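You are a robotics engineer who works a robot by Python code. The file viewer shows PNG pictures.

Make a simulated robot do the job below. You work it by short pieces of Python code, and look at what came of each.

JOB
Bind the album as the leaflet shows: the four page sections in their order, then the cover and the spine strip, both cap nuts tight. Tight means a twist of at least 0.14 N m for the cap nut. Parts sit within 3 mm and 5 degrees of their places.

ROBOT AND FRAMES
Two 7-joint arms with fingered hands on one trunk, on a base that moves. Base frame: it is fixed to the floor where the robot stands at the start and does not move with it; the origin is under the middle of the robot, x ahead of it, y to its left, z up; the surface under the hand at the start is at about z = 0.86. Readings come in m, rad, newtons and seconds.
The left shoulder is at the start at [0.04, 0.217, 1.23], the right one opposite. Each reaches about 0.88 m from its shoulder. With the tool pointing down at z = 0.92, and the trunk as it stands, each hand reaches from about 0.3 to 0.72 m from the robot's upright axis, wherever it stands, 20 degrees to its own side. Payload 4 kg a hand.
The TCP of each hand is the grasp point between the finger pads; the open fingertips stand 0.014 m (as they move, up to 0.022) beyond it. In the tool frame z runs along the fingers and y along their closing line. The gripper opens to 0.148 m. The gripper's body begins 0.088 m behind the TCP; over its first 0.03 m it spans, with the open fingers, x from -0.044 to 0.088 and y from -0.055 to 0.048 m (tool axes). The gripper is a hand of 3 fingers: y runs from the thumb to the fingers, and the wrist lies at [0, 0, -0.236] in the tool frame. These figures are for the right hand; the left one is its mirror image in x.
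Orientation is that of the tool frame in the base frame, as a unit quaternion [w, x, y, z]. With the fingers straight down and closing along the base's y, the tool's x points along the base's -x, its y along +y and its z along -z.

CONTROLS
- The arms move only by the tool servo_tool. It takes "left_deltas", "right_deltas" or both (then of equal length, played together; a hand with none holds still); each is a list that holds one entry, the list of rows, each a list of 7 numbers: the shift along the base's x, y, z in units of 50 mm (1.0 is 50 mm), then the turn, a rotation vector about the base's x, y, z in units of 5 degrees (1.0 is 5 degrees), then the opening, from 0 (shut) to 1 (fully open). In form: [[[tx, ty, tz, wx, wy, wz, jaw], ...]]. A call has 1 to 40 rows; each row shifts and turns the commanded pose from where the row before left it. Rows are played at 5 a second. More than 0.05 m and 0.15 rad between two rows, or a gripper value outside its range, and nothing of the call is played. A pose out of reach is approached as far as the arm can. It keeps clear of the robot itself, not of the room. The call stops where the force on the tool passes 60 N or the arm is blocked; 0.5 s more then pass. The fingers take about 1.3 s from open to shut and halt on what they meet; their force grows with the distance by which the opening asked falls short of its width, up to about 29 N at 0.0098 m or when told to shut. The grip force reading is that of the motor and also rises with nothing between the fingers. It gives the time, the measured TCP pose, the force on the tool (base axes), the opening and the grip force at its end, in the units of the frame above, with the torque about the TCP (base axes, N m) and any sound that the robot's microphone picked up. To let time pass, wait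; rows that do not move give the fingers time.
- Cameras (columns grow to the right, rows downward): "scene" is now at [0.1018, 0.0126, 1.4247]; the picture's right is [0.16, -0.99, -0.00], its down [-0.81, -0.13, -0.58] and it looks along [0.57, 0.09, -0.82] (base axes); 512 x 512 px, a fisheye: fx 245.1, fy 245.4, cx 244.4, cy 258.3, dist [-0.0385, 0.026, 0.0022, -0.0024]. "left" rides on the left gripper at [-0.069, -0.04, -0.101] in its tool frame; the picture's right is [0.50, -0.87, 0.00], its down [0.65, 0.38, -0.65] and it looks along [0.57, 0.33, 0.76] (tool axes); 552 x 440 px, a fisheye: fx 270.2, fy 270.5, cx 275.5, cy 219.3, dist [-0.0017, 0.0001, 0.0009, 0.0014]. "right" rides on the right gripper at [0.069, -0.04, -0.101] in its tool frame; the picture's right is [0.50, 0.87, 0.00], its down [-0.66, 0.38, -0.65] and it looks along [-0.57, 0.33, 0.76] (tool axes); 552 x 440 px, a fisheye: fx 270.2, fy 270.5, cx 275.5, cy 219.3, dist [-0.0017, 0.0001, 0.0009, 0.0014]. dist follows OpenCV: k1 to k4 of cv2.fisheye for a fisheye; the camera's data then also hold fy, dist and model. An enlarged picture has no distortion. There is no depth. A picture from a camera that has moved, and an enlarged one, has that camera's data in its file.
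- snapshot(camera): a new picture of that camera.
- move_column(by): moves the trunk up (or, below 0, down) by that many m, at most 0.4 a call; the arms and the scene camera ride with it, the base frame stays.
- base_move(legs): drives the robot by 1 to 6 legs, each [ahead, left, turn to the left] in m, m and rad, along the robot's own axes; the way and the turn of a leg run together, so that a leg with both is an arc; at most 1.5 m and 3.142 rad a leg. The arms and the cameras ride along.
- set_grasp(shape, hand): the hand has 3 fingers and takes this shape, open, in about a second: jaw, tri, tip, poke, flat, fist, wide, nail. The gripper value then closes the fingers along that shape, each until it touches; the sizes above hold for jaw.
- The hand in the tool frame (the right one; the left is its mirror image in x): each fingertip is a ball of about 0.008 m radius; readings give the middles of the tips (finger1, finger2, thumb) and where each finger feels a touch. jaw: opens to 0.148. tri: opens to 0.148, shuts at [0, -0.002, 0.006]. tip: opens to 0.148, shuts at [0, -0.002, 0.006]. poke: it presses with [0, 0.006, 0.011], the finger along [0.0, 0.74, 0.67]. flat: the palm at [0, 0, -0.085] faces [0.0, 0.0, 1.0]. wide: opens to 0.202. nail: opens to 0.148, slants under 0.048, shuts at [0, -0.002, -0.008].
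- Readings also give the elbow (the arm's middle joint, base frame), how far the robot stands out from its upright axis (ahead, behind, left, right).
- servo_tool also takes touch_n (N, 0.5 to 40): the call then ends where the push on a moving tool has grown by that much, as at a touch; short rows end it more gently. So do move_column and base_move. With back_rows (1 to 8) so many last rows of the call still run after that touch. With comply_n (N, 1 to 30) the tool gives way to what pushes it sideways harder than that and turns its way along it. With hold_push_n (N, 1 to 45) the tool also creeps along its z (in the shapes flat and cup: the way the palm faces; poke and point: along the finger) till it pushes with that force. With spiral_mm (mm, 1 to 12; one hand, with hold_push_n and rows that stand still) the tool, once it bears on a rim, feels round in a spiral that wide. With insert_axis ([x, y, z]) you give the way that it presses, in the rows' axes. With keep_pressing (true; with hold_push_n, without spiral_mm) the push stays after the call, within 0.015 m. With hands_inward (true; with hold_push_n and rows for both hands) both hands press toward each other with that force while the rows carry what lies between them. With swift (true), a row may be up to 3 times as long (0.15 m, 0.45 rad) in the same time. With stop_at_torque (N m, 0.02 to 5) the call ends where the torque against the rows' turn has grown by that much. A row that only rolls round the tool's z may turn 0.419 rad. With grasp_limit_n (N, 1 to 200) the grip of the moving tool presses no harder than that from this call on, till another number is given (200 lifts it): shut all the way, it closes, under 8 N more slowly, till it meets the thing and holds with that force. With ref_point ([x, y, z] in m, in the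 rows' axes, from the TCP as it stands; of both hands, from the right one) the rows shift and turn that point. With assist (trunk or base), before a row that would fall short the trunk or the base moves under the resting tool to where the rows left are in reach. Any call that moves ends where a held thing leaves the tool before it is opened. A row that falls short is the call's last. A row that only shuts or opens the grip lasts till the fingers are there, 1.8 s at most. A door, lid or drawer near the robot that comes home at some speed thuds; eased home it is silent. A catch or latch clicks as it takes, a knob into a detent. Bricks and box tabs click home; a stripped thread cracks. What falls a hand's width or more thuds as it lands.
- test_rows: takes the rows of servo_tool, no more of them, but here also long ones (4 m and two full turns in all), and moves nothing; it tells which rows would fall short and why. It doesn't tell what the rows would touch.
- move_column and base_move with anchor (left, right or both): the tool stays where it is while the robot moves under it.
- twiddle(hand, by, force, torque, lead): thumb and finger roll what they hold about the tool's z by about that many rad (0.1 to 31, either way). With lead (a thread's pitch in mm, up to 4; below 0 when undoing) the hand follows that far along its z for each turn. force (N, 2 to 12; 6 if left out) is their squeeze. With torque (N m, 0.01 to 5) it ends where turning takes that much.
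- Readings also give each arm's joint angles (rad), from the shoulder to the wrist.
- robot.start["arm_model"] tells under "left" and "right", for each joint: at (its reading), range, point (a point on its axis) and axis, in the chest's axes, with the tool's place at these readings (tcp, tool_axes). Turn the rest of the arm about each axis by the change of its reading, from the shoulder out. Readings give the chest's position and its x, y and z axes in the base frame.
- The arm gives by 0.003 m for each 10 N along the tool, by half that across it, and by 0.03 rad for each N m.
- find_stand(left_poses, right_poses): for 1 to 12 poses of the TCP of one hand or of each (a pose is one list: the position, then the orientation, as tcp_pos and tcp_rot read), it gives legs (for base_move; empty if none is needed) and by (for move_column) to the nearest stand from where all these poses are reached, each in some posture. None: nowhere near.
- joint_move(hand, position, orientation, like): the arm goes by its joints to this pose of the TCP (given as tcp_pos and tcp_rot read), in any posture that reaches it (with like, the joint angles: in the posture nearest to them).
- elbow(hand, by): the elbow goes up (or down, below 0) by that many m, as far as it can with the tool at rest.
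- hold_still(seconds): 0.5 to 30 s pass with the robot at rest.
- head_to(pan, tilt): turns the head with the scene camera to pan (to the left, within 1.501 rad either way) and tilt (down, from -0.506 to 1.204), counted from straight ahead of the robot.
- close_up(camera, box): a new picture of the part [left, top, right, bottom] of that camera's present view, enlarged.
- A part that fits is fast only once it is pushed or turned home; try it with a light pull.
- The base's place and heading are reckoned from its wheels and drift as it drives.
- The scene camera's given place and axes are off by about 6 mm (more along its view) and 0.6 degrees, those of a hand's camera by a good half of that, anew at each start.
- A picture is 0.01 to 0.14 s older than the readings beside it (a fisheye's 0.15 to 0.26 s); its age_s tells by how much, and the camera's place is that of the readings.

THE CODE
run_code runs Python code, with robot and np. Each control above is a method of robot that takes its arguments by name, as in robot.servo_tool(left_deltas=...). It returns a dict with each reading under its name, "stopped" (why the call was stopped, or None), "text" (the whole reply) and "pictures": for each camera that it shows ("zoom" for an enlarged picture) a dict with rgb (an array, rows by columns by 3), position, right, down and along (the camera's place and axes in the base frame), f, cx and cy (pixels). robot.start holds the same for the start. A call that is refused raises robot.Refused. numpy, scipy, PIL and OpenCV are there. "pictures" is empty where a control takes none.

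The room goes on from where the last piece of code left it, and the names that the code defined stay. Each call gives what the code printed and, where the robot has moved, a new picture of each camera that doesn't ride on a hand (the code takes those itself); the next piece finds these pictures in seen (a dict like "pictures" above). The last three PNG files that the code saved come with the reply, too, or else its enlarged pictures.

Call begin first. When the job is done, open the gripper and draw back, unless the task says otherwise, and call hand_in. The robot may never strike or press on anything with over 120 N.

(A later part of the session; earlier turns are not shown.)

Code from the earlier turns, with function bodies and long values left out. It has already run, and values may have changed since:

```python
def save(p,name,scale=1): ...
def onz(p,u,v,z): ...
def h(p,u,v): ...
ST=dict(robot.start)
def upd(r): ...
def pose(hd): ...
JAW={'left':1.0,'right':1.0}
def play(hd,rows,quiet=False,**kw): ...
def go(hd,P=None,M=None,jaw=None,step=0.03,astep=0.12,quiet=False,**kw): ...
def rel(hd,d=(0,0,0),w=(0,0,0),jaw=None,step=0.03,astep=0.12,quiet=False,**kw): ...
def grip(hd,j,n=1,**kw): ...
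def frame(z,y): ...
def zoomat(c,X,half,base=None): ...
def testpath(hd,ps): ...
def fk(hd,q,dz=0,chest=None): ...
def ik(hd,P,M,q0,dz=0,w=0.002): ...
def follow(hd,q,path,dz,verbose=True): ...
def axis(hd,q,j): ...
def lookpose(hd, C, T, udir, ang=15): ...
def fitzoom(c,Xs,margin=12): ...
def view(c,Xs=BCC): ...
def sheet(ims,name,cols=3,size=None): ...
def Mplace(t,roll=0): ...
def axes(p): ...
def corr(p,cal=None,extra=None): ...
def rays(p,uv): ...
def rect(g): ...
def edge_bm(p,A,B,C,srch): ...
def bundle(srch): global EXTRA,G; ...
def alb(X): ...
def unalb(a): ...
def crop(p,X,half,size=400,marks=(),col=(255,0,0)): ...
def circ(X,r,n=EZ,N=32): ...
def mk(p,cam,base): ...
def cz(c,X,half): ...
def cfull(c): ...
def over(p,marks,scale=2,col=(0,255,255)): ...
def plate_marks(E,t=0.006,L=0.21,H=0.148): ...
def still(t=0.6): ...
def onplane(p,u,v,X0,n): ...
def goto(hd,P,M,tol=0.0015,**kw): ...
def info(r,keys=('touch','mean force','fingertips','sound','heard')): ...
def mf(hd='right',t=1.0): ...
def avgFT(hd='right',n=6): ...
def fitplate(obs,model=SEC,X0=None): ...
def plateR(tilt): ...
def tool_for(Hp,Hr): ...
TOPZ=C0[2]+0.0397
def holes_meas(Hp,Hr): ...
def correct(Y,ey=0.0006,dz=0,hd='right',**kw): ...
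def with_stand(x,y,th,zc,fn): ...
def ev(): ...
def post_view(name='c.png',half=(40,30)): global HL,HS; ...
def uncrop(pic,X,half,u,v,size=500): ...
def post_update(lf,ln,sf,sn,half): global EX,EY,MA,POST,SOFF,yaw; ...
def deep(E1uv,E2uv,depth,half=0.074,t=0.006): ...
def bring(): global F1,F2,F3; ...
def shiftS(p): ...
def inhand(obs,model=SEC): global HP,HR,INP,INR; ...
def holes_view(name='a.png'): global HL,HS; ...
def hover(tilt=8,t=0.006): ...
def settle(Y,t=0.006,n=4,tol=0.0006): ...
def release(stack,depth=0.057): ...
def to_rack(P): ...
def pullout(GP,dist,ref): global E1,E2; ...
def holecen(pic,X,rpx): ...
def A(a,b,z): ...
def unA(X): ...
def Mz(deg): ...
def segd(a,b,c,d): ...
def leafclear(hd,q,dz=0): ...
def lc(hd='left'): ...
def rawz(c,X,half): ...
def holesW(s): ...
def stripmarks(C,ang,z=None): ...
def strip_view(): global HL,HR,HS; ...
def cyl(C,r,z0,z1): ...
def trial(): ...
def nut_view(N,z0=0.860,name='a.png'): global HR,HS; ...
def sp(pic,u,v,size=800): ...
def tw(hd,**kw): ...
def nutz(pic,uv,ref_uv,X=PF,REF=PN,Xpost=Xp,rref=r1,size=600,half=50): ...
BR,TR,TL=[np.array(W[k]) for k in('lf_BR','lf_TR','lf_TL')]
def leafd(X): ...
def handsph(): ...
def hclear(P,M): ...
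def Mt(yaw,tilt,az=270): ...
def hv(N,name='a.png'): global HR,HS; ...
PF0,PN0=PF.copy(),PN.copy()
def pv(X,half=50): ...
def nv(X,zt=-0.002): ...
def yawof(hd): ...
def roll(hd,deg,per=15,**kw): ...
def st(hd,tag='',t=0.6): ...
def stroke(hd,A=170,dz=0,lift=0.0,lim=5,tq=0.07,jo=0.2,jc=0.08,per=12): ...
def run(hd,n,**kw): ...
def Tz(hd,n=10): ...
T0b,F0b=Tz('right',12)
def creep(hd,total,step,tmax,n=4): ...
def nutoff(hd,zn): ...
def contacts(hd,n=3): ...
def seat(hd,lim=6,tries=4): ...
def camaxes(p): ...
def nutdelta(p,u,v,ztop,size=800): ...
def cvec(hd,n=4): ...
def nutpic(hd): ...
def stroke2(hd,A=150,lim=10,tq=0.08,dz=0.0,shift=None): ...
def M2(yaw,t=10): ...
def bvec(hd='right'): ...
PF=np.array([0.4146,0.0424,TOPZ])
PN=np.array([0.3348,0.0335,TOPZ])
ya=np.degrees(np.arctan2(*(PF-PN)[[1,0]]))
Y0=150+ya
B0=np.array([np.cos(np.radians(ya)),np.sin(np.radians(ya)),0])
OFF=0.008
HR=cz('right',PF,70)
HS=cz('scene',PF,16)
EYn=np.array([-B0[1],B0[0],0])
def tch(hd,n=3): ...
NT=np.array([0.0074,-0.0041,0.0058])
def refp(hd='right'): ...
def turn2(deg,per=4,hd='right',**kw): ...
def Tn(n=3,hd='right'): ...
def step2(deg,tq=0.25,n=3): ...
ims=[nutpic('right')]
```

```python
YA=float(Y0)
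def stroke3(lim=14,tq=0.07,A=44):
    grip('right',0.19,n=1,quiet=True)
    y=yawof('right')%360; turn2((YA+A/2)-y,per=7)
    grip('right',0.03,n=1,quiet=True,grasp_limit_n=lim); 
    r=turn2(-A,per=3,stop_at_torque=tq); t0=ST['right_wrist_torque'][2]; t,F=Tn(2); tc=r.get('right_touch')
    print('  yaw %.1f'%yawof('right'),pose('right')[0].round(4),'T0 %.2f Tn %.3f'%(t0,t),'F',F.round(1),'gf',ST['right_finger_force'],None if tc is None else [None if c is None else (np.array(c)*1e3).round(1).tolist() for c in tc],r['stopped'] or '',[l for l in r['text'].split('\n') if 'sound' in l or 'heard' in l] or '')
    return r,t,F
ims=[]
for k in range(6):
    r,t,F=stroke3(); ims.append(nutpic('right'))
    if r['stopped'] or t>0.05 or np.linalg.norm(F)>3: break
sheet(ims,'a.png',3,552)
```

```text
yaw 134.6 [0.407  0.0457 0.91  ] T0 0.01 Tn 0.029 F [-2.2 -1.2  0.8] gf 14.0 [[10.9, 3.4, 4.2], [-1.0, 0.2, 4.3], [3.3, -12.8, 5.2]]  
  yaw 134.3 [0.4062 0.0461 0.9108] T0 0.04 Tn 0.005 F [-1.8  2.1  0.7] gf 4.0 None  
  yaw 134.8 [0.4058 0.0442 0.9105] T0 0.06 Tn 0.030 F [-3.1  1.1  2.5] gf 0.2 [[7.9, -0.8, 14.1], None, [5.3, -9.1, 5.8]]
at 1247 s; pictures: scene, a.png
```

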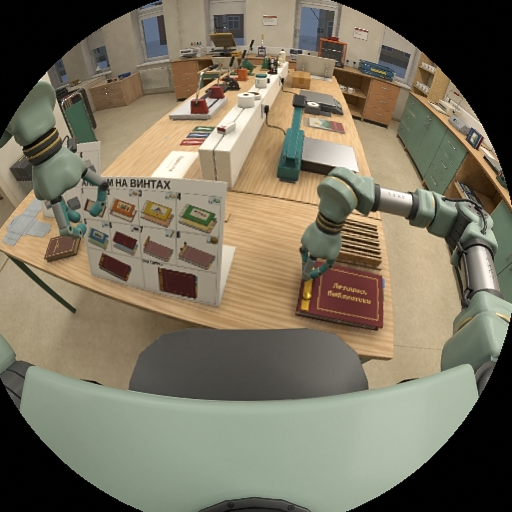

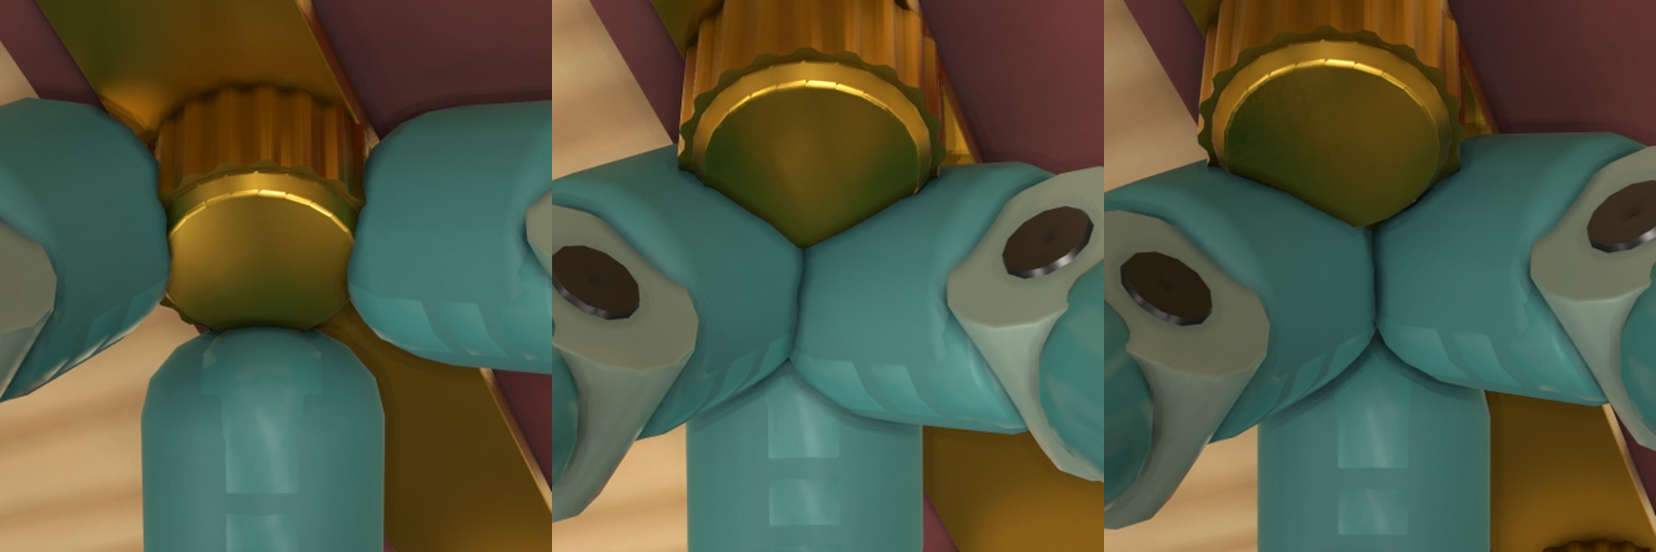

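```python
rel('right',(0,0,0.004),jaw=0.12,quiet=True); rel('right',(0,0,0.05),step=0.01,quiet=True)
r=go('right',(0.43,-0.02,1.02),Mz(90),jaw=0.34,astep=0.14); r=go('right',(0.45,-0.08,1.06),Mz(45),astep=0.14)
r=upd(robot.move_column(by=0.10)); print(r['stopped'],ST['chest position'])
for k in range(2):
    r=upd(robot.base_move(legs=[[0,0,-0.28]])); print(r['stopped'],ST['robot x, y, heading'])
    if r['stopped']: break
r=upd(robot.head_to(pan=0.25,tilt=0.95)); still(); print(pose('left')[0],pose('right')[0],ST['chest position'])
HA=cz('scene',(0.39,-0.04,0.89),55); save(over(HA,[PF,PN,PF0,PN0,np.array([BR,TR])]),'a.png')
```

```text
right t=1251.5 p [ 0.4304 -0.0206  1.0192] z [ 0.0028 -0.0028 -1.    ] y [-1.      0.0057 -0.0028] F [-0.8, -0.1, 0.5] T [-0.01, 0.02, 0.02] w 0.0483 gf 0.1 
right t=1253.2 p [ 0.4513 -0.08    1.0597] z [-0.0018 -0.0008 -1.    ] y [-0.7061  0.7081  0.0008] F [0.9, -1.2, -0.2] T [0.0, -0.01, 0.01] w 0.0483 gf 0.0 
None [-0.03, 0.0514, 1.3292]
None [-0.0358, 0.0482, 0.061]
None [-0.0355, 0.047, -0.211]
[0.3835 0.2571 1.26  ] [ 0.3088 -0.3174  1.1601] [-0.0311, 0.0483, 1.3285]
at 1260 s; pictures: scene, a.png
```

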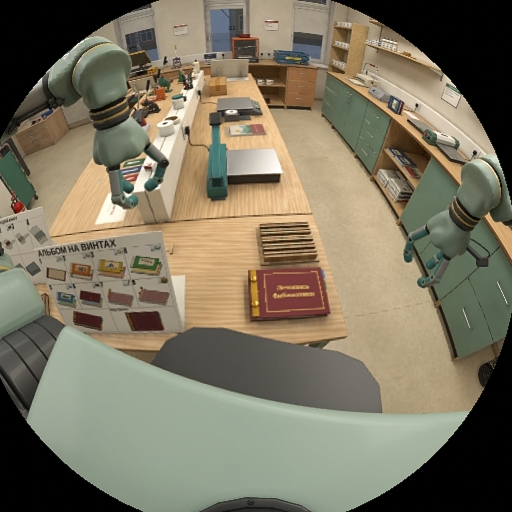

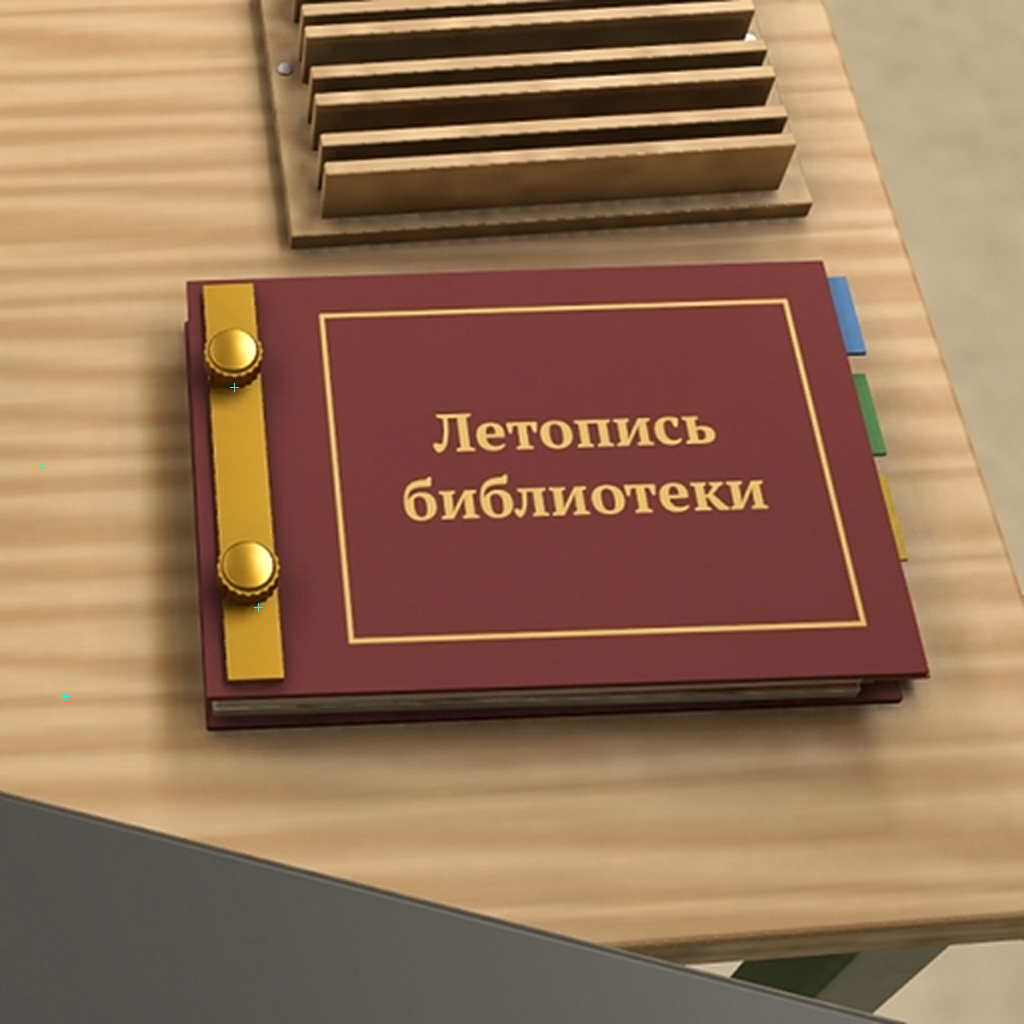

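```python
PF=onz(*h(HA,233,348),0.9065); PN=onz(*h(HA,248,564),0.9065); print(PF,PN,np.linalg.norm(PF-PN)); PF[2]=PN[2]=TOPZ
ya=np.degrees(np.arctan2(*(PF-PN)[[1,0]])); print('yaw',ya)
B0=np.array([np.cos(np.radians(ya)),np.sin(np.radians(ya)),0]); EYn=np.array([-B0[1],B0[0],0]); PMn=(PF+PN)/2
def al(X): return np.round(np.array([(X-PMn)@B0,(X-PMn)@EYn])*1e3,1)
for nm,uv,z in (('cover NL',(204,695),0.892),('cover NR',(929,671),0.892),('cover FR',(822,261),0.892),('cover FL',(187,281),0.892),('back NL',(206,726),0.8635),('back NR',(903,699),0.8635),('back FL',(184,323),0.8635)):
    print(nm,al(onz(*h(HA,*uv),z)))
Hc=PMn-0.155*EYn; print(Hc)
testpath('right',[(np.r_[Hc[:2],1.0],Mz(ya)),(np.r_[Hc[:2],0.90],Mz(ya))])
```

```text
[0.428  0.043  0.9065] [0.3478 0.0368 0.9065] 0.08042693566061455
yaw 4.419685018677117
cover NL [-77.8  16. ]
cover NR [ -79.4 -214.9]
cover FR [  75.9 -215.6]
cover FL [77.3 14. ]
back NL [-77.5  15. ]
back NR [ -77.8 -215.3]
back FL [76.9 15. ]
[ 0.3998 -0.1147  0.9029]
3 every row is in reach
right fingertips at the last pose, as now bent (base frame): [[0.37, -0.1, 0.893], [0.427, -0.095, 0.894], [0.402, -0.147, 0.894]]
at 1260 s; pictures: scene
```

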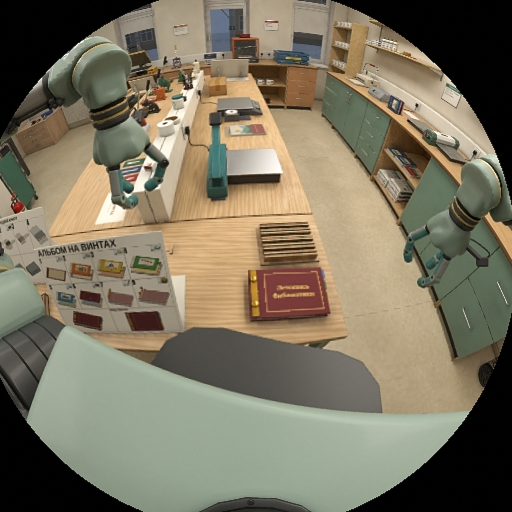

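```python
Hc=PMn-0.165*EYn
r=go('right',np.r_[Hc[:2],1.02],Mz(ya),jaw=0.34); r=go('right',np.r_[Hc[:2],0.918],Mz(ya),step=0.02)
r=rel('right',(0,0,-0.015),step=0.001,touch_n=3); st('right','touch')
r=grip('right',0.34,n=10,hold_push_n=12,keep_pressing=True); st('right','press'); print(ST['right_fingertips'])
r=upd(robot.set_grasp(shape='tip',hand='left')); JAW['left']=1.0; grip('left',0.23,n=2,quiet=True); st('right','press')
def M2L(yaw,t=10): return Mt(yaw,t,az=330+yaw)
YL=30+ya
path=[((0.45,0.08,1.2),Mz(YL)),(np.r_[(PF-OFF*B0)[:2],1.0],M2L(YL)),(np.r_[(PF-OFF*B0)[:2],0.908],M2L(YL)),(np.r_[(PF-OFF*B0)[:2],0.908],M2L(YL+24)),(np.r_[(PF-OFF*B0)[:2],0.908],M2L(YL-24)),(np.r_[(PN-OFF*B0)[:2],0.908],M2L(YL+24))]
qs,w=follow('left',np.array(ST['left_joint angles']),path,0)
for q in qs: print(leafclear('left',q))
testpath('left',path)
```

```text
right t=1262.6 p [ 0.4001 -0.1238  1.0185] z [-0.0019 -0.0021 -1.    ] y [-0.076   0.9971 -0.0019] F [-0.8, -0.3, -0.5] T [-0.03, 0.03, 0.0] w 0.0483 gf 0.0 
right t=1264.3 p [ 0.4019 -0.1246  0.9202] z [-0.0019 -0.0021 -1.    ] y [-0.076   0.9971 -0.0019] F [0.0, -0.3, 0.0] T [0.0, 0.0, -0.02] w 0.0483 gf 0.0 
right t=1268.0 p [ 0.4036 -0.1236  0.9078] z [-0.002  -0.0001 -1.    ] y [-0.076   0.9971  0.0001] F [0.0, 0.0, 0.8] T [0.03, -0.01, -0.01] w 0.049 gf 0.0 STOP:stopped in row 15 (right hand): the force on the tool changed by as much as was asked; the commanded pose now lies on the row's line, as far along as the tool got
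    right_touch: [[0.0294, 0.0156, 0.0151], [-0.0289, 0.0155, 0.0149], -]
touch p [ 0.4006 -0.1238  0.9065] yaw 4.4 F [0.3, -0.48, 1.05] Tz 0.0 w 0.0499 gf 0.1 touch [None, (32.6, 14.8), None] j7 2.018 
right t=1270.7 p [ 0.4022 -0.1229  0.9066] z [ 0.0018  0.0041 -1.    ] y [-0.078   0.9969  0.0039] F [-0.9, -0.5, 12.0] T [0.1, 0.09, 0.02] w 0.0512 gf 0.0 
    right_touch: [[0.0281, 0.0158, 0.0155], [-0.0281, 0.0164, 0.0151], [-0.001, -0.0358, 0.0147]]
press p [ 0.4022 -0.123   0.9067] yaw 4.6 F [-1.21, -0.23, 12.41] Tz 0.07 w 0.0508 gf 0.1 touch [(31.9, 14.5), (32.4, 14.9), (36.0, 15.2)] j7 2.011 
[[0.0294, 0.0164, 0.0059], [-0.0279, 0.0159, 0.0066], [0.0001, -0.0328, 0.0062]]
press p [ 0.4003 -0.1242  0.907 ] yaw 4.5 F [-0.39, -1.09, 12.09] Tz 0.02 w 0.0496 gf 0.1 touch [(32.7, 14.2), (33.2, 14.9), (35.6, 15.0)] j7 2.012 
   [0.45 0.08 1.2 ] [ 2.06  0.52 -1.93  1.81 -1.68  1.65 -0.08] 0.0000 [0.3734 0.3455 1.477 ] ax6 [0.54 0.67 0.5 ]
   [0.42  0.042 1.   ] [ 1.63  0.41 -1.99  1.71 -1.77  1.39  0.06] 0.0000 [0.4135 0.2988 1.3402] ax6 [0.7  0.61 0.36]
   [0.42  0.042 0.908] [ 1.46  0.37 -2.04  1.58 -1.85  1.27  0.07] 0.0000 [0.4112 0.2837 1.2775] ax6 [0.71 0.61 0.36]
   [0.42  0.042 0.908] [ 1.42  0.43 -1.98  1.63 -1.92  1.24  0.51] 0.0000 [0.4069 0.306  1.2668] ax6 [0.7  0.62 0.34]
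   [0.42  0.042 0.908] [ 1.49  0.31 -2.1   1.55 -1.83  1.29 -0.33] 0.0000 [0.4135 0.262  1.287 ] ax6 [0.72 0.57 0.4 ]
   [0.34  0.036 0.908] [ 1.36  0.44 -1.95  1.91 -2.14  1.29  0.81] 0.0000 [0.4024 0.3115 1.2489] ax6 [0.84 0.4  0.35]
[np.float64(0.334), np.float64(0.335), np.float64(0.194)]
[np.float64(0.216), np.float64(0.182), np.float64(0.213)]
[np.float64(0.153), np.float64(0.119), np.float64(0.214)]
[np.float64(0.142), np.float64(0.104), np.float64(0.198)]
[np.float64(0.163), np.float64(0.135), np.float64(0.225)]
[np.float64(0.125), np.float64(0.095), np.float64(0.2)]
13 every row is in reach
left fingertips at the last pose, as now bent (base frame): [[0.34, 0.06, 0.9], [0.317, 0.023, 0.907], [0.36, 0.022, 0.9]]
at 1276 s; pictures: scene
```

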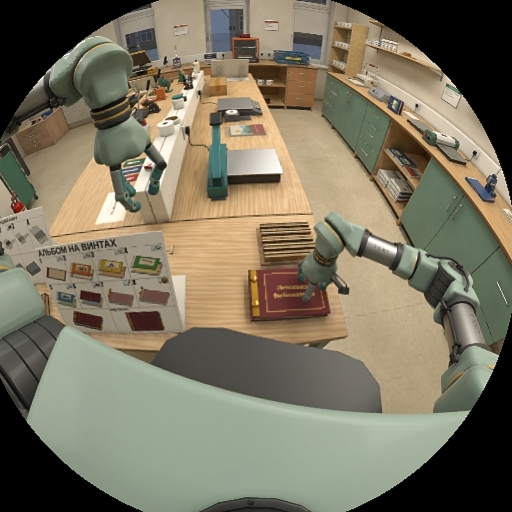

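```python
r=go('left',(0.45,0.09,1.22),Mz(YL)); r=go('left',np.r_[(PF-OFF*B0)[:2],1.0],M2L(YL),step=0.025); lc()
r=go('left',np.r_[(PF-OFF*B0)[:2],0.93],M2L(YL),step=0.015,touch_n=3); r=rel('left',(0,0,-0.010),step=0.003,touch_n=2); lc(); st('left','down'); st('right','hold')
T0b,F0b=Tz('left',10); print('bias',T0b.round(3),F0b.round(2))
HL=cz('left',PF,70); HS=cz('scene',PMn+[0,0,0.12],90); HR=cz('right',PF,25)
sheet([over(HL,cyl(PF,0.0097,0.8955,0.9045)),HS,HR],'a.png',3,600)
```

```text
left t=1278.6 p [0.4513 0.0896 1.2197] z [ 0.0019  0.0006 -1.    ] y [-0.5656  0.8247 -0.0006] F [0.0, 0.3, -0.7] T [0.02, -0.01, -0.04] w 0.0338 gf 0.1 
    right_touch: [[0.0287, 0.0149, 0.0155], [-0.0291, 0.0162, 0.0152], [0.0003, -0.0357, 0.0157]]
left t=1281.9 p [0.4191 0.0437 1.0013] z [-0.1691 -0.0128 -0.9855] y [-0.5582  0.8253  0.0851] F [0.1, 0.4, 0.1] T [0.01, 0.0, -0.03] w 0.0338 gf 0.0 
    right_touch: [[0.0303, 0.0135, 0.0154], [-0.0286, 0.0151, 0.0151], [0.0018, -0.0347, 0.0154]]
  clear upper/fore/hand [0.22, 0.186, 0.211] elbow [0.4116, 0.3006, 1.3437] [1.646, 0.424, -1.993, 1.751, -1.784, 1.389, 0.089]
left t=1285.3 p [0.4192 0.0425 0.929 ] z [-0.1798 -0.012  -0.9836] y [-0.5576  0.825   0.0919] F [-0.4, -0.2, -0.4] T [-0.02, 0.0, -0.01] w 0.0338 gf 0.0 
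    right_touch: [[0.0285, 0.015, 0.0152], [-0.0296, 0.0157, 0.0158], [-0.0001, -0.0362, 0.0144]]
left t=1286.6 p [0.4199 0.0417 0.9191] z [-0.1798 -0.012  -0.9836] y [-0.5576  0.825   0.0919] F [0.6, 0.7, 0.6] T [0.0, 0.03, -0.03] w 0.0338 gf 0.1 
    right_touch: [[0.0288, 0.0154, 0.0148], [-0.0289, 0.0144, 0.0151], [0.0008, -0.0354, 0.0156]]
  clear upper/fore/hand [0.163, 0.129, 0.215] elbow [0.4142, 0.2835, 1.2872] [1.485, 0.379, -2.032, 1.623, -1.85, 1.286, 0.084]
down p [0.4198 0.0417 0.919 ] yaw 34.1 F [-0.16, -0.08, -0.07] Tz 0.02 w 0.0338 gf 0.1 touch None j7 0.086 
hold p [ 0.4021 -0.1243  0.9068] yaw 4.5 F [-0.02, 0.42, 11.64] Tz 0.02 w 0.0509 gf 0.1 touch [(32.6, 15.0), (32.9, 14.8), (35.6, 15.2)] j7 2.014 
bias [-0.001 -0.002 -0.011] [ 0.21 -0.04  0.03]
at 1293 s; pictures: scene, a.png
```

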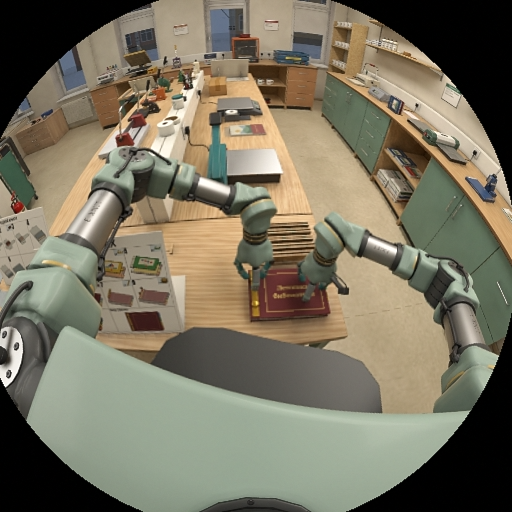

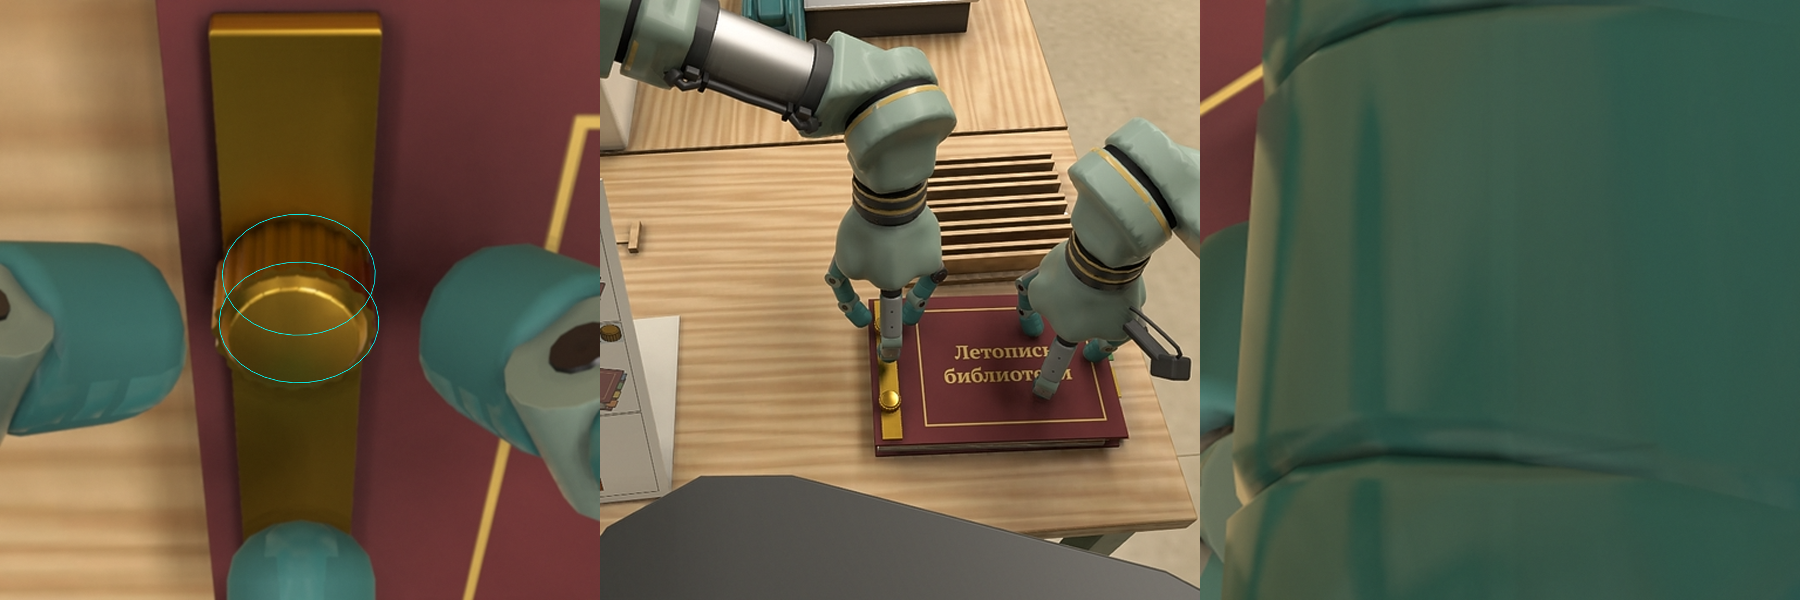

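```python
def rep(hd,r):
    P,M=pose(hd); print(hd,'t=%s'%ST['time_s'],'p',P.round(4),'F',ST[hd+'_force'],'w',ST[hd+'_width'],'gf',ST[hd+'_finger_force'],r.get(hd+'_touch') or '',('STOP:'+r['stopped']) if r['stopped'] else '')
r=rel('left',0.001*EYn+0.0007*B0+[0,0,-0.004],jaw=0.21,step=0.002,touch_n=2)
r=rel('left',(0,0,-0.009),step=0.0005,touch_n=1.3); st('left','touch')
rel('left',(0,0,0.0003),quiet=True)
bL=np.array([-0.866,-0.5,0]); pL=np.array([-0.5,0.866,0])
def tch2(n=3):
    m=tch('left',n); c=(m[0]+m[2])/2; print('   mid along b %.1f, along pinch %.1f'%(c@bL*1e3,c@pL*1e3)); return c
grip('left',0.12,n=1,quiet=True,grasp_limit_n=6); c=tch2()
sheet([nutpic('left'),cz('scene',PF,16)],'a.png',2,700)
```

```text
left t=1294.1 p [0.4209 0.0425 0.9148] F [-0.4, 0.5, 0.0] w 0.0313 gf 0.1  
left t=1297.7 p [0.42   0.044  0.9086] F [-0.3, 0.3, 0.0] w 0.0322 gf 0.2  STOP:stopped in row 16 (left hand): the force on the tool changed by as much as was asked; the commanded pose now lies on the row's line, as far along as the tool got
touch p [0.4215 0.0431 0.9094] yaw 34.1 F [-0.2, 0.17, 0.68] Tz 0.0 w 0.0323 gf 0.1 touch [None, None, (25.9, 15.5)] j7 0.077 
   contacts tool [[-11.3, 2.9, 5.4], [nan, nan, nan], [-3.3, -13.5, 5.8]] z [0.9022    nan 0.9016] F [ 0.9 -1.4  0.2] gf 2.8 tips [[-14.8, 9.1, 5.3], [12.1, 6.5, 4.5], [0.4, -18.7, 5.9]]
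   mid along b 9.0, along pinch -0.9
at 1302 s; pictures: scene, a.png
```

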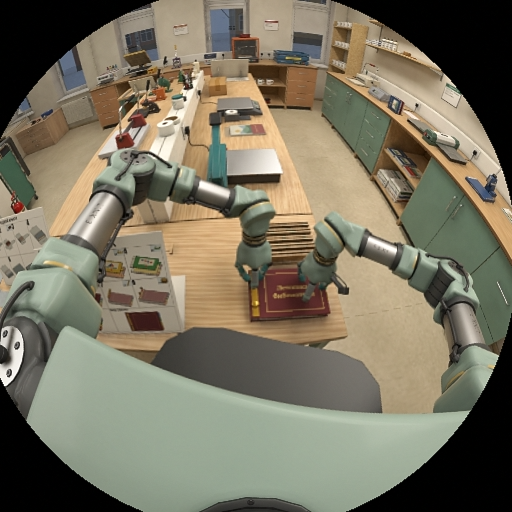

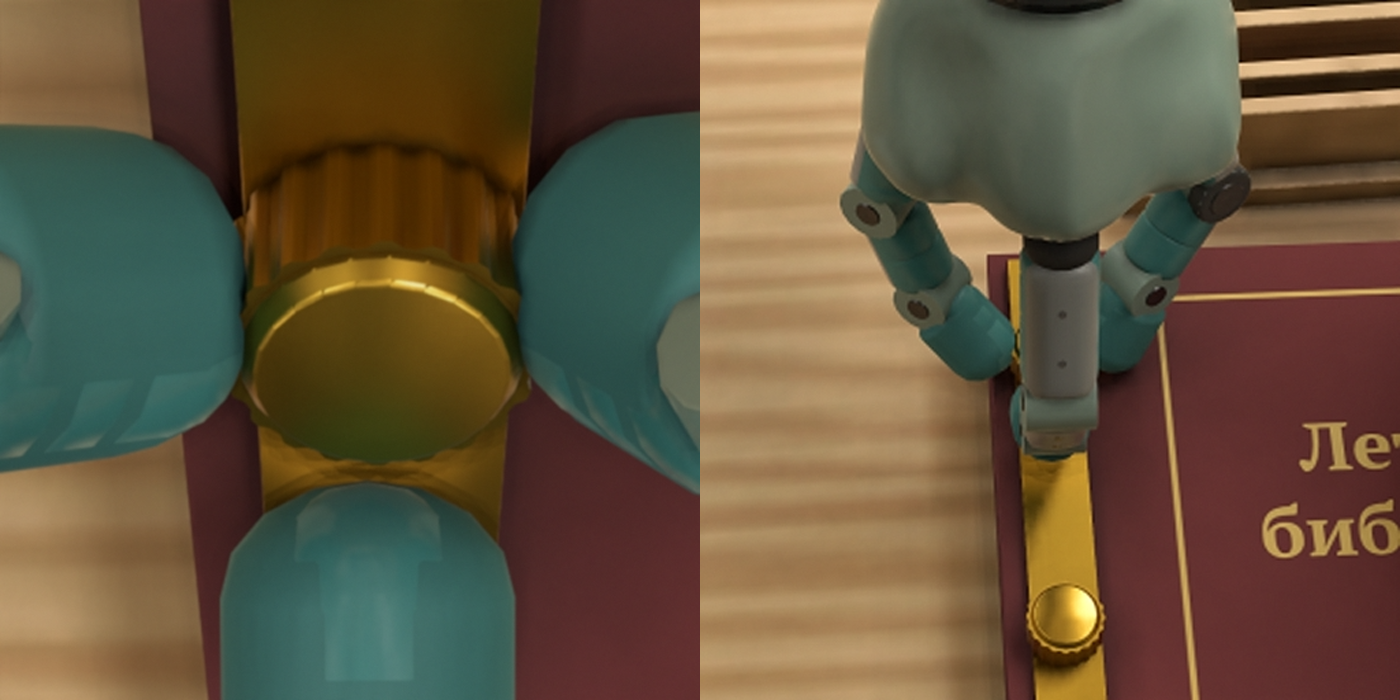

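```python
NT=0.0077*bL+np.array([0,0,0.0058]); YA=YL
def refp(hd='left'):
    v=pose(hd)[1]@NT; return [float(v[0]),float(v[1]),0.0]
def turn2(deg,per=4,hd='left',**kw):
    n=int(np.ceil(abs(deg)/per)); return play(hd,[[0,0,0,0,0,deg/n/5,float(JAW[hd])]]*n,quiet=True,ref_point=refp(hd),**kw)
def Tn(n=3,hd='left'):
    T,F=Tz(hd,n); v=np.array(refp(hd)); return T[2]-T0b[2]-np.cross(v,F-F0b)[2],F
def report(r,n=2):
    t0=ST['left_wrist_torque'][2]; t,F=Tn(n); tc=r.get('left_touch')
    print('  yaw %.1f'%yawof('left'),pose('left')[0].round(4),'T0 %.2f Tn %.3f'%(t0,t),'F',F.round(1),'gf',ST['left_finger_force'],None if tc is None else [None if c is None else (np.array(c)*1e3).round(1).tolist() for c in tc],r['stopped'] or '',[l for l in r['text'].split('\n') if 'sound' in l or 'heard' in l] or '')
    return t,F,tc
def stroke3(lim=16,tq=0.08,A=44,shift=None):
    grip('left',0.19,n=1,quiet=True)
    y=yawof('left'); turn2((YA+A/2)-y,per=7)
    if shift is not None: rel('left',shift,quiet=True)
    grip('left',0.03,n=1,quiet=True,grasp_limit_n=lim)
    r=turn2(-A,per=3,stop_at_torque=tq); t,F,tc=report(r)
    return r,t,F,tc
grip('left',0.19,n=1,quiet=True); rel('left',0.0018*B0-0.0006*EYn,quiet=True)
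ims=[]
for k in range(3):
    r,t,F,tc=stroke3(); ims.append(nutpic('left'))
    if r['stopped'] or t>0.05 or np.linalg.norm(F)>4 or tc is None or tc[0] is None: break
sheet(ims,'a.png',3,552); lc(); st('right','hold')
```

```text
yaw 12.2 [0.4196 0.0423 0.9111] T0 0.00 Tn 0.050 F [-6.1 -5.2  3.3] gf 15.4 [[0.3, 5.5, 3.9], None, [-2.9, -9.1, 10.7]]  
  clear upper/fore/hand [0.163, 0.134, 0.223] elbow [0.4134, 0.2686, 1.2879] [1.492, 0.328, -2.08, 1.576, -1.827, 1.3, -0.302]
hold p [ 0.4022 -0.1228  0.9065] yaw 4.7 F [0.72, 1.88, 12.69] Tz -0.03 w 0.0493 gf 0.1 touch [(32.5, 15.5), (31.9, 14.7), (35.9, 14.6)] j7 2.011
at 1311 s; pictures: scene, a.png
```

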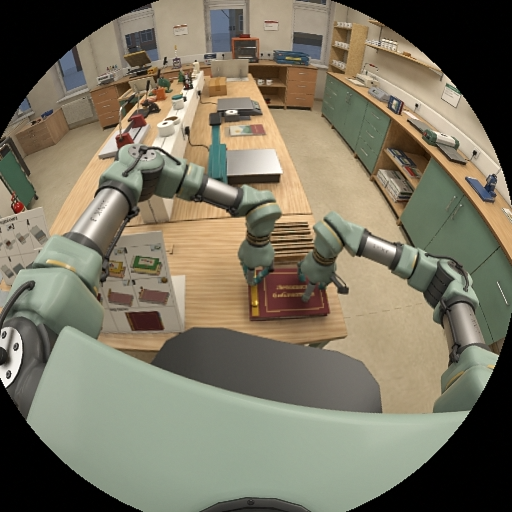

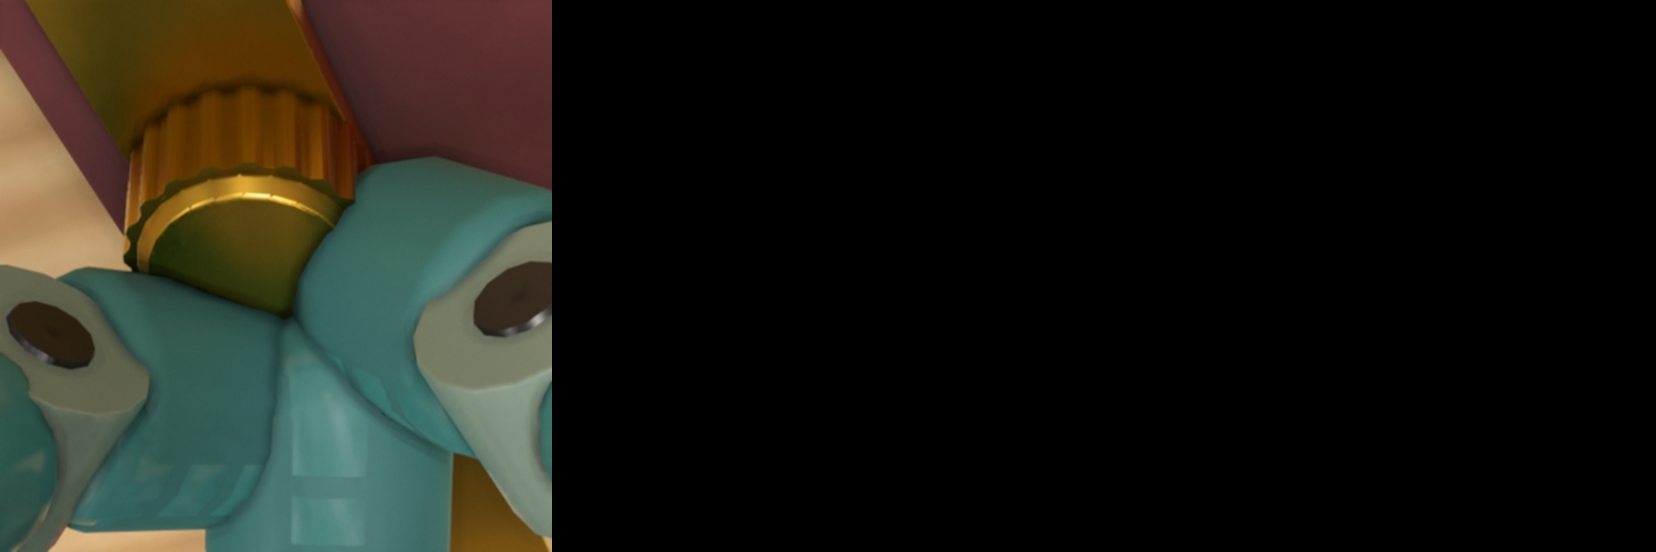

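```python
grip('left',0.21,n=2,quiet=True); st('left','open'); print(ST['left_fingertips'])
turn2(YA-yawof('left'),per=7); still(); i0=nutpic('left')
rel('left',0.0015*B0,quiet=True); st('left','open'); i1=nutpic('left')
grip('left',0.15,n=1,quiet=True,grasp_limit_n=5); grip('left',0.11,n=1,quiet=True,grasp_limit_n=5); c=tch2(); i2=nutpic('left')
sheet([i0,i1,i2],'a.png',3,552)
```

```text
open p [0.4179 0.0416 0.91  ] yaw 12.0 F [0.5, 0.26, 0.5] Tz -0.02 w 0.0314 gf 0.0 touch [(18.5, 7.0), None, None] j7 -0.297 
[[-0.0206, 0.0109, 0.0069], [0.0199, 0.0111, 0.0053], [0.0001, -0.0245, 0.006]]
open p [0.4228 0.0425 0.9097] yaw 34.7 F [-0.3, 0.07, 0.08] Tz 0.03 w 0.0319 gf 0.1 touch None j7 0.077 
   contacts tool [[-10.8, 3.8, 4.6], [nan, nan, nan], [-1.8, -13.0, 5.4]] z [0.9036    nan 0.9027] F [ 1.1  0.3 -0. ] gf 4.2 tips [[-15.2, 9.9, 4.9], [10.8, 5.7, 3.5], [-0.1, -17.6, 5.3]]
   mid along b 7.7, along pinch -0.9
at 1321 s; pictures: scene, a.png
```

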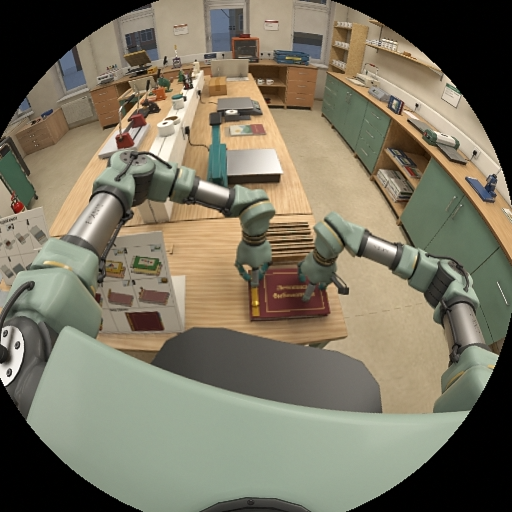

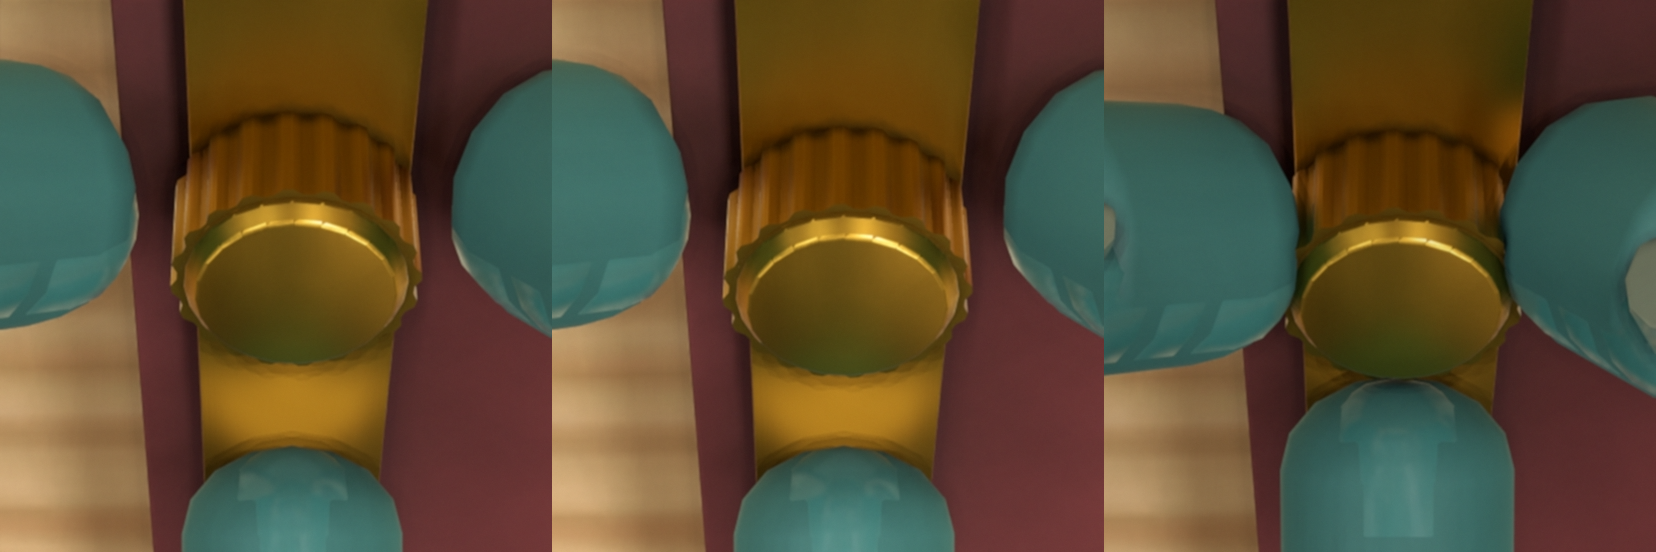

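```python
NT=0.0066*bL+np.array([0,0,0.0058])
def close3(lim=14,show=True):
    grip('left',0.15,n=1,quiet=True,grasp_limit_n=5); grip('left',0.11,n=1,quiet=True,grasp_limit_n=5); c=tch2(2)
    if not (c@bL<0.0088): return False
    grip('left',0.08,n=2,quiet=True,grasp_limit_n=min(10,lim)); grip('left',0.04,n=2,quiet=True,grasp_limit_n=lim); c=tch2(2)
    return bool(c@bL<0.0092 and c@bL>0.004)
grip('left',0.19,n=1,quiet=True); turn2(18,per=6)
ok=close3(); ims=[nutpic('left')]
if ok:
    for k in range(4):
        r=turn2(-9,per=3,stop_at_torque=0.15); t,F,tc=report(r); ims.append(nutpic('left'))
        if t>0.1 or r['stopped'] or np.linalg.norm(F)>6: break
sheet(ims,'a.png',3,552)
```

```text
contacts tool [[nan, nan, nan], [nan, nan, nan], [nan, nan, nan]] z [nan nan nan] F [ 2.1 -0.3  1. ] gf 5.0 tips [[-16.2, 10.1, 7.5], [10.8, 6.1, 4.8], [-0.3, -18.0, 6.5]]
   mid along b nan, along pinch nan
at 1326 s; pictures: scene, a.png
```

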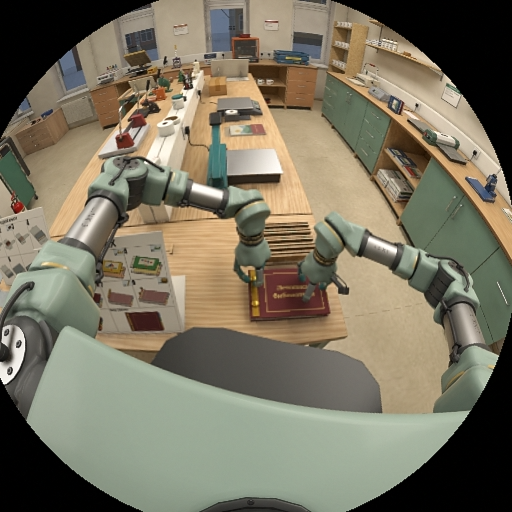

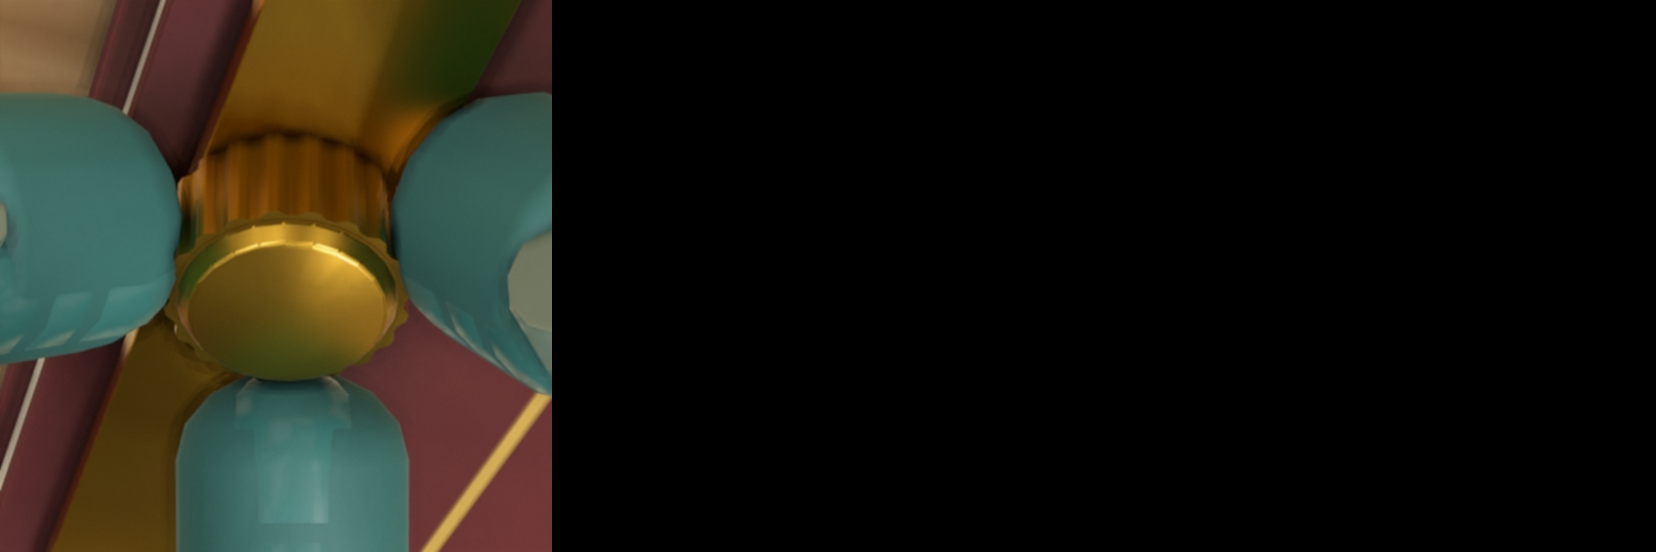

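```python
for i in range(3):
    r=upd(robot.hold_still(seconds=1.0)); print([l for l in r['text'].split('\n') if 'touch' in l or 'left_mean' in l or 'left_fing' in l])
```

```text
['left_mean force: [1.99, 0.0, 1.56]', 'left_finger_force: 4.9', 'left_fingertips: [[-0.0162, 0.0101, 0.0075], [0.0108, 0.0061, 0.0048], [-0.0003, -0.018, 0.0065]]', 'right_touch: [[0.0287, 0.0151, 0.0153], [-0.0296, 0.0154, 0.0152], [-0.0014, -0.0362, 0.0153]]']
['left_mean force: [1.41, -0.21, 1.55]', 'left_finger_force: 4.6', 'left_fingertips: [[-0.0162, 0.0101, 0.0075], [0.0094, 0.0061, 0.0028], [-0.0003, -0.018, 0.0065]]', 'right_touch: [[0.0294, 0.0156, 0.015], [-0.0305, 0.0156, 0.0145], [0.0004, -0.036, 0.0153]]']
['left_mean force: [1.72, -0.39, 1.46]', 'left_finger_force: 5.1', 'left_fingertips: [[-0.0162, 0.0101, 0.0075], [0.0094, 0.0061, 0.0028], [-0.0003, -0.018, 0.0065]]', 'right_touch: [[0.0292, 0.0156, 0.0152], [-0.0277, 0.0162, 0.0142], [0.0006, -0.0335, 0.0143]]']
at 1329 s; pictures: scene
```

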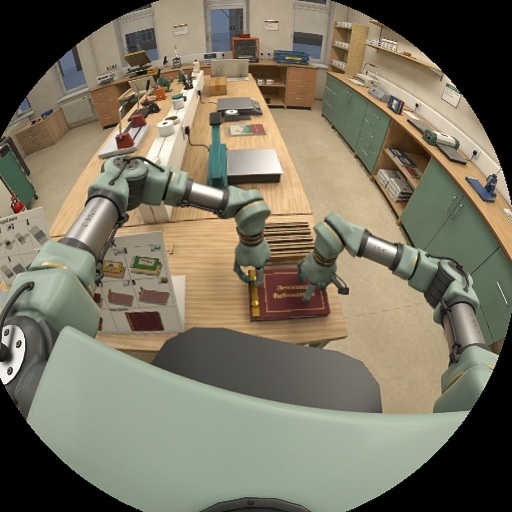

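```python
r=turn2(-6,per=3,stop_at_torque=0.15); t,F,tc=report(r); ims=[nutpic('left')]
grip('left',0.08,n=2,quiet=True,grasp_limit_n=10); c=tch2(2); ims.append(nutpic('left'))
sheet(ims,'a.png',2,552)
```

```text
yaw 46.8 [0.4249 0.0422 0.9096] T0 -0.01 Tn 0.006 F [0.7 0.1 1.4] gf 2.7 [[-10.2, 5.8, 6.9], None, [-1.4, -10.5, 5.8]]  
   contacts tool [[-11.2, 4.9, 13.9], [2.9, 3.0, 10.0], [-1.6, -10.6, 7.6]] z [0.898  0.9039 0.9043] F [ 0.3 -0.1  5.6] gf 8.9 tips [[-9.7, 9.9, 4.9], [5.6, 3.3, 1.9], [-0.8, -12.4, 4.7]]
   mid along b 7.0, along pinch 0.8
at 1333 s; pictures: scene, a.png
```

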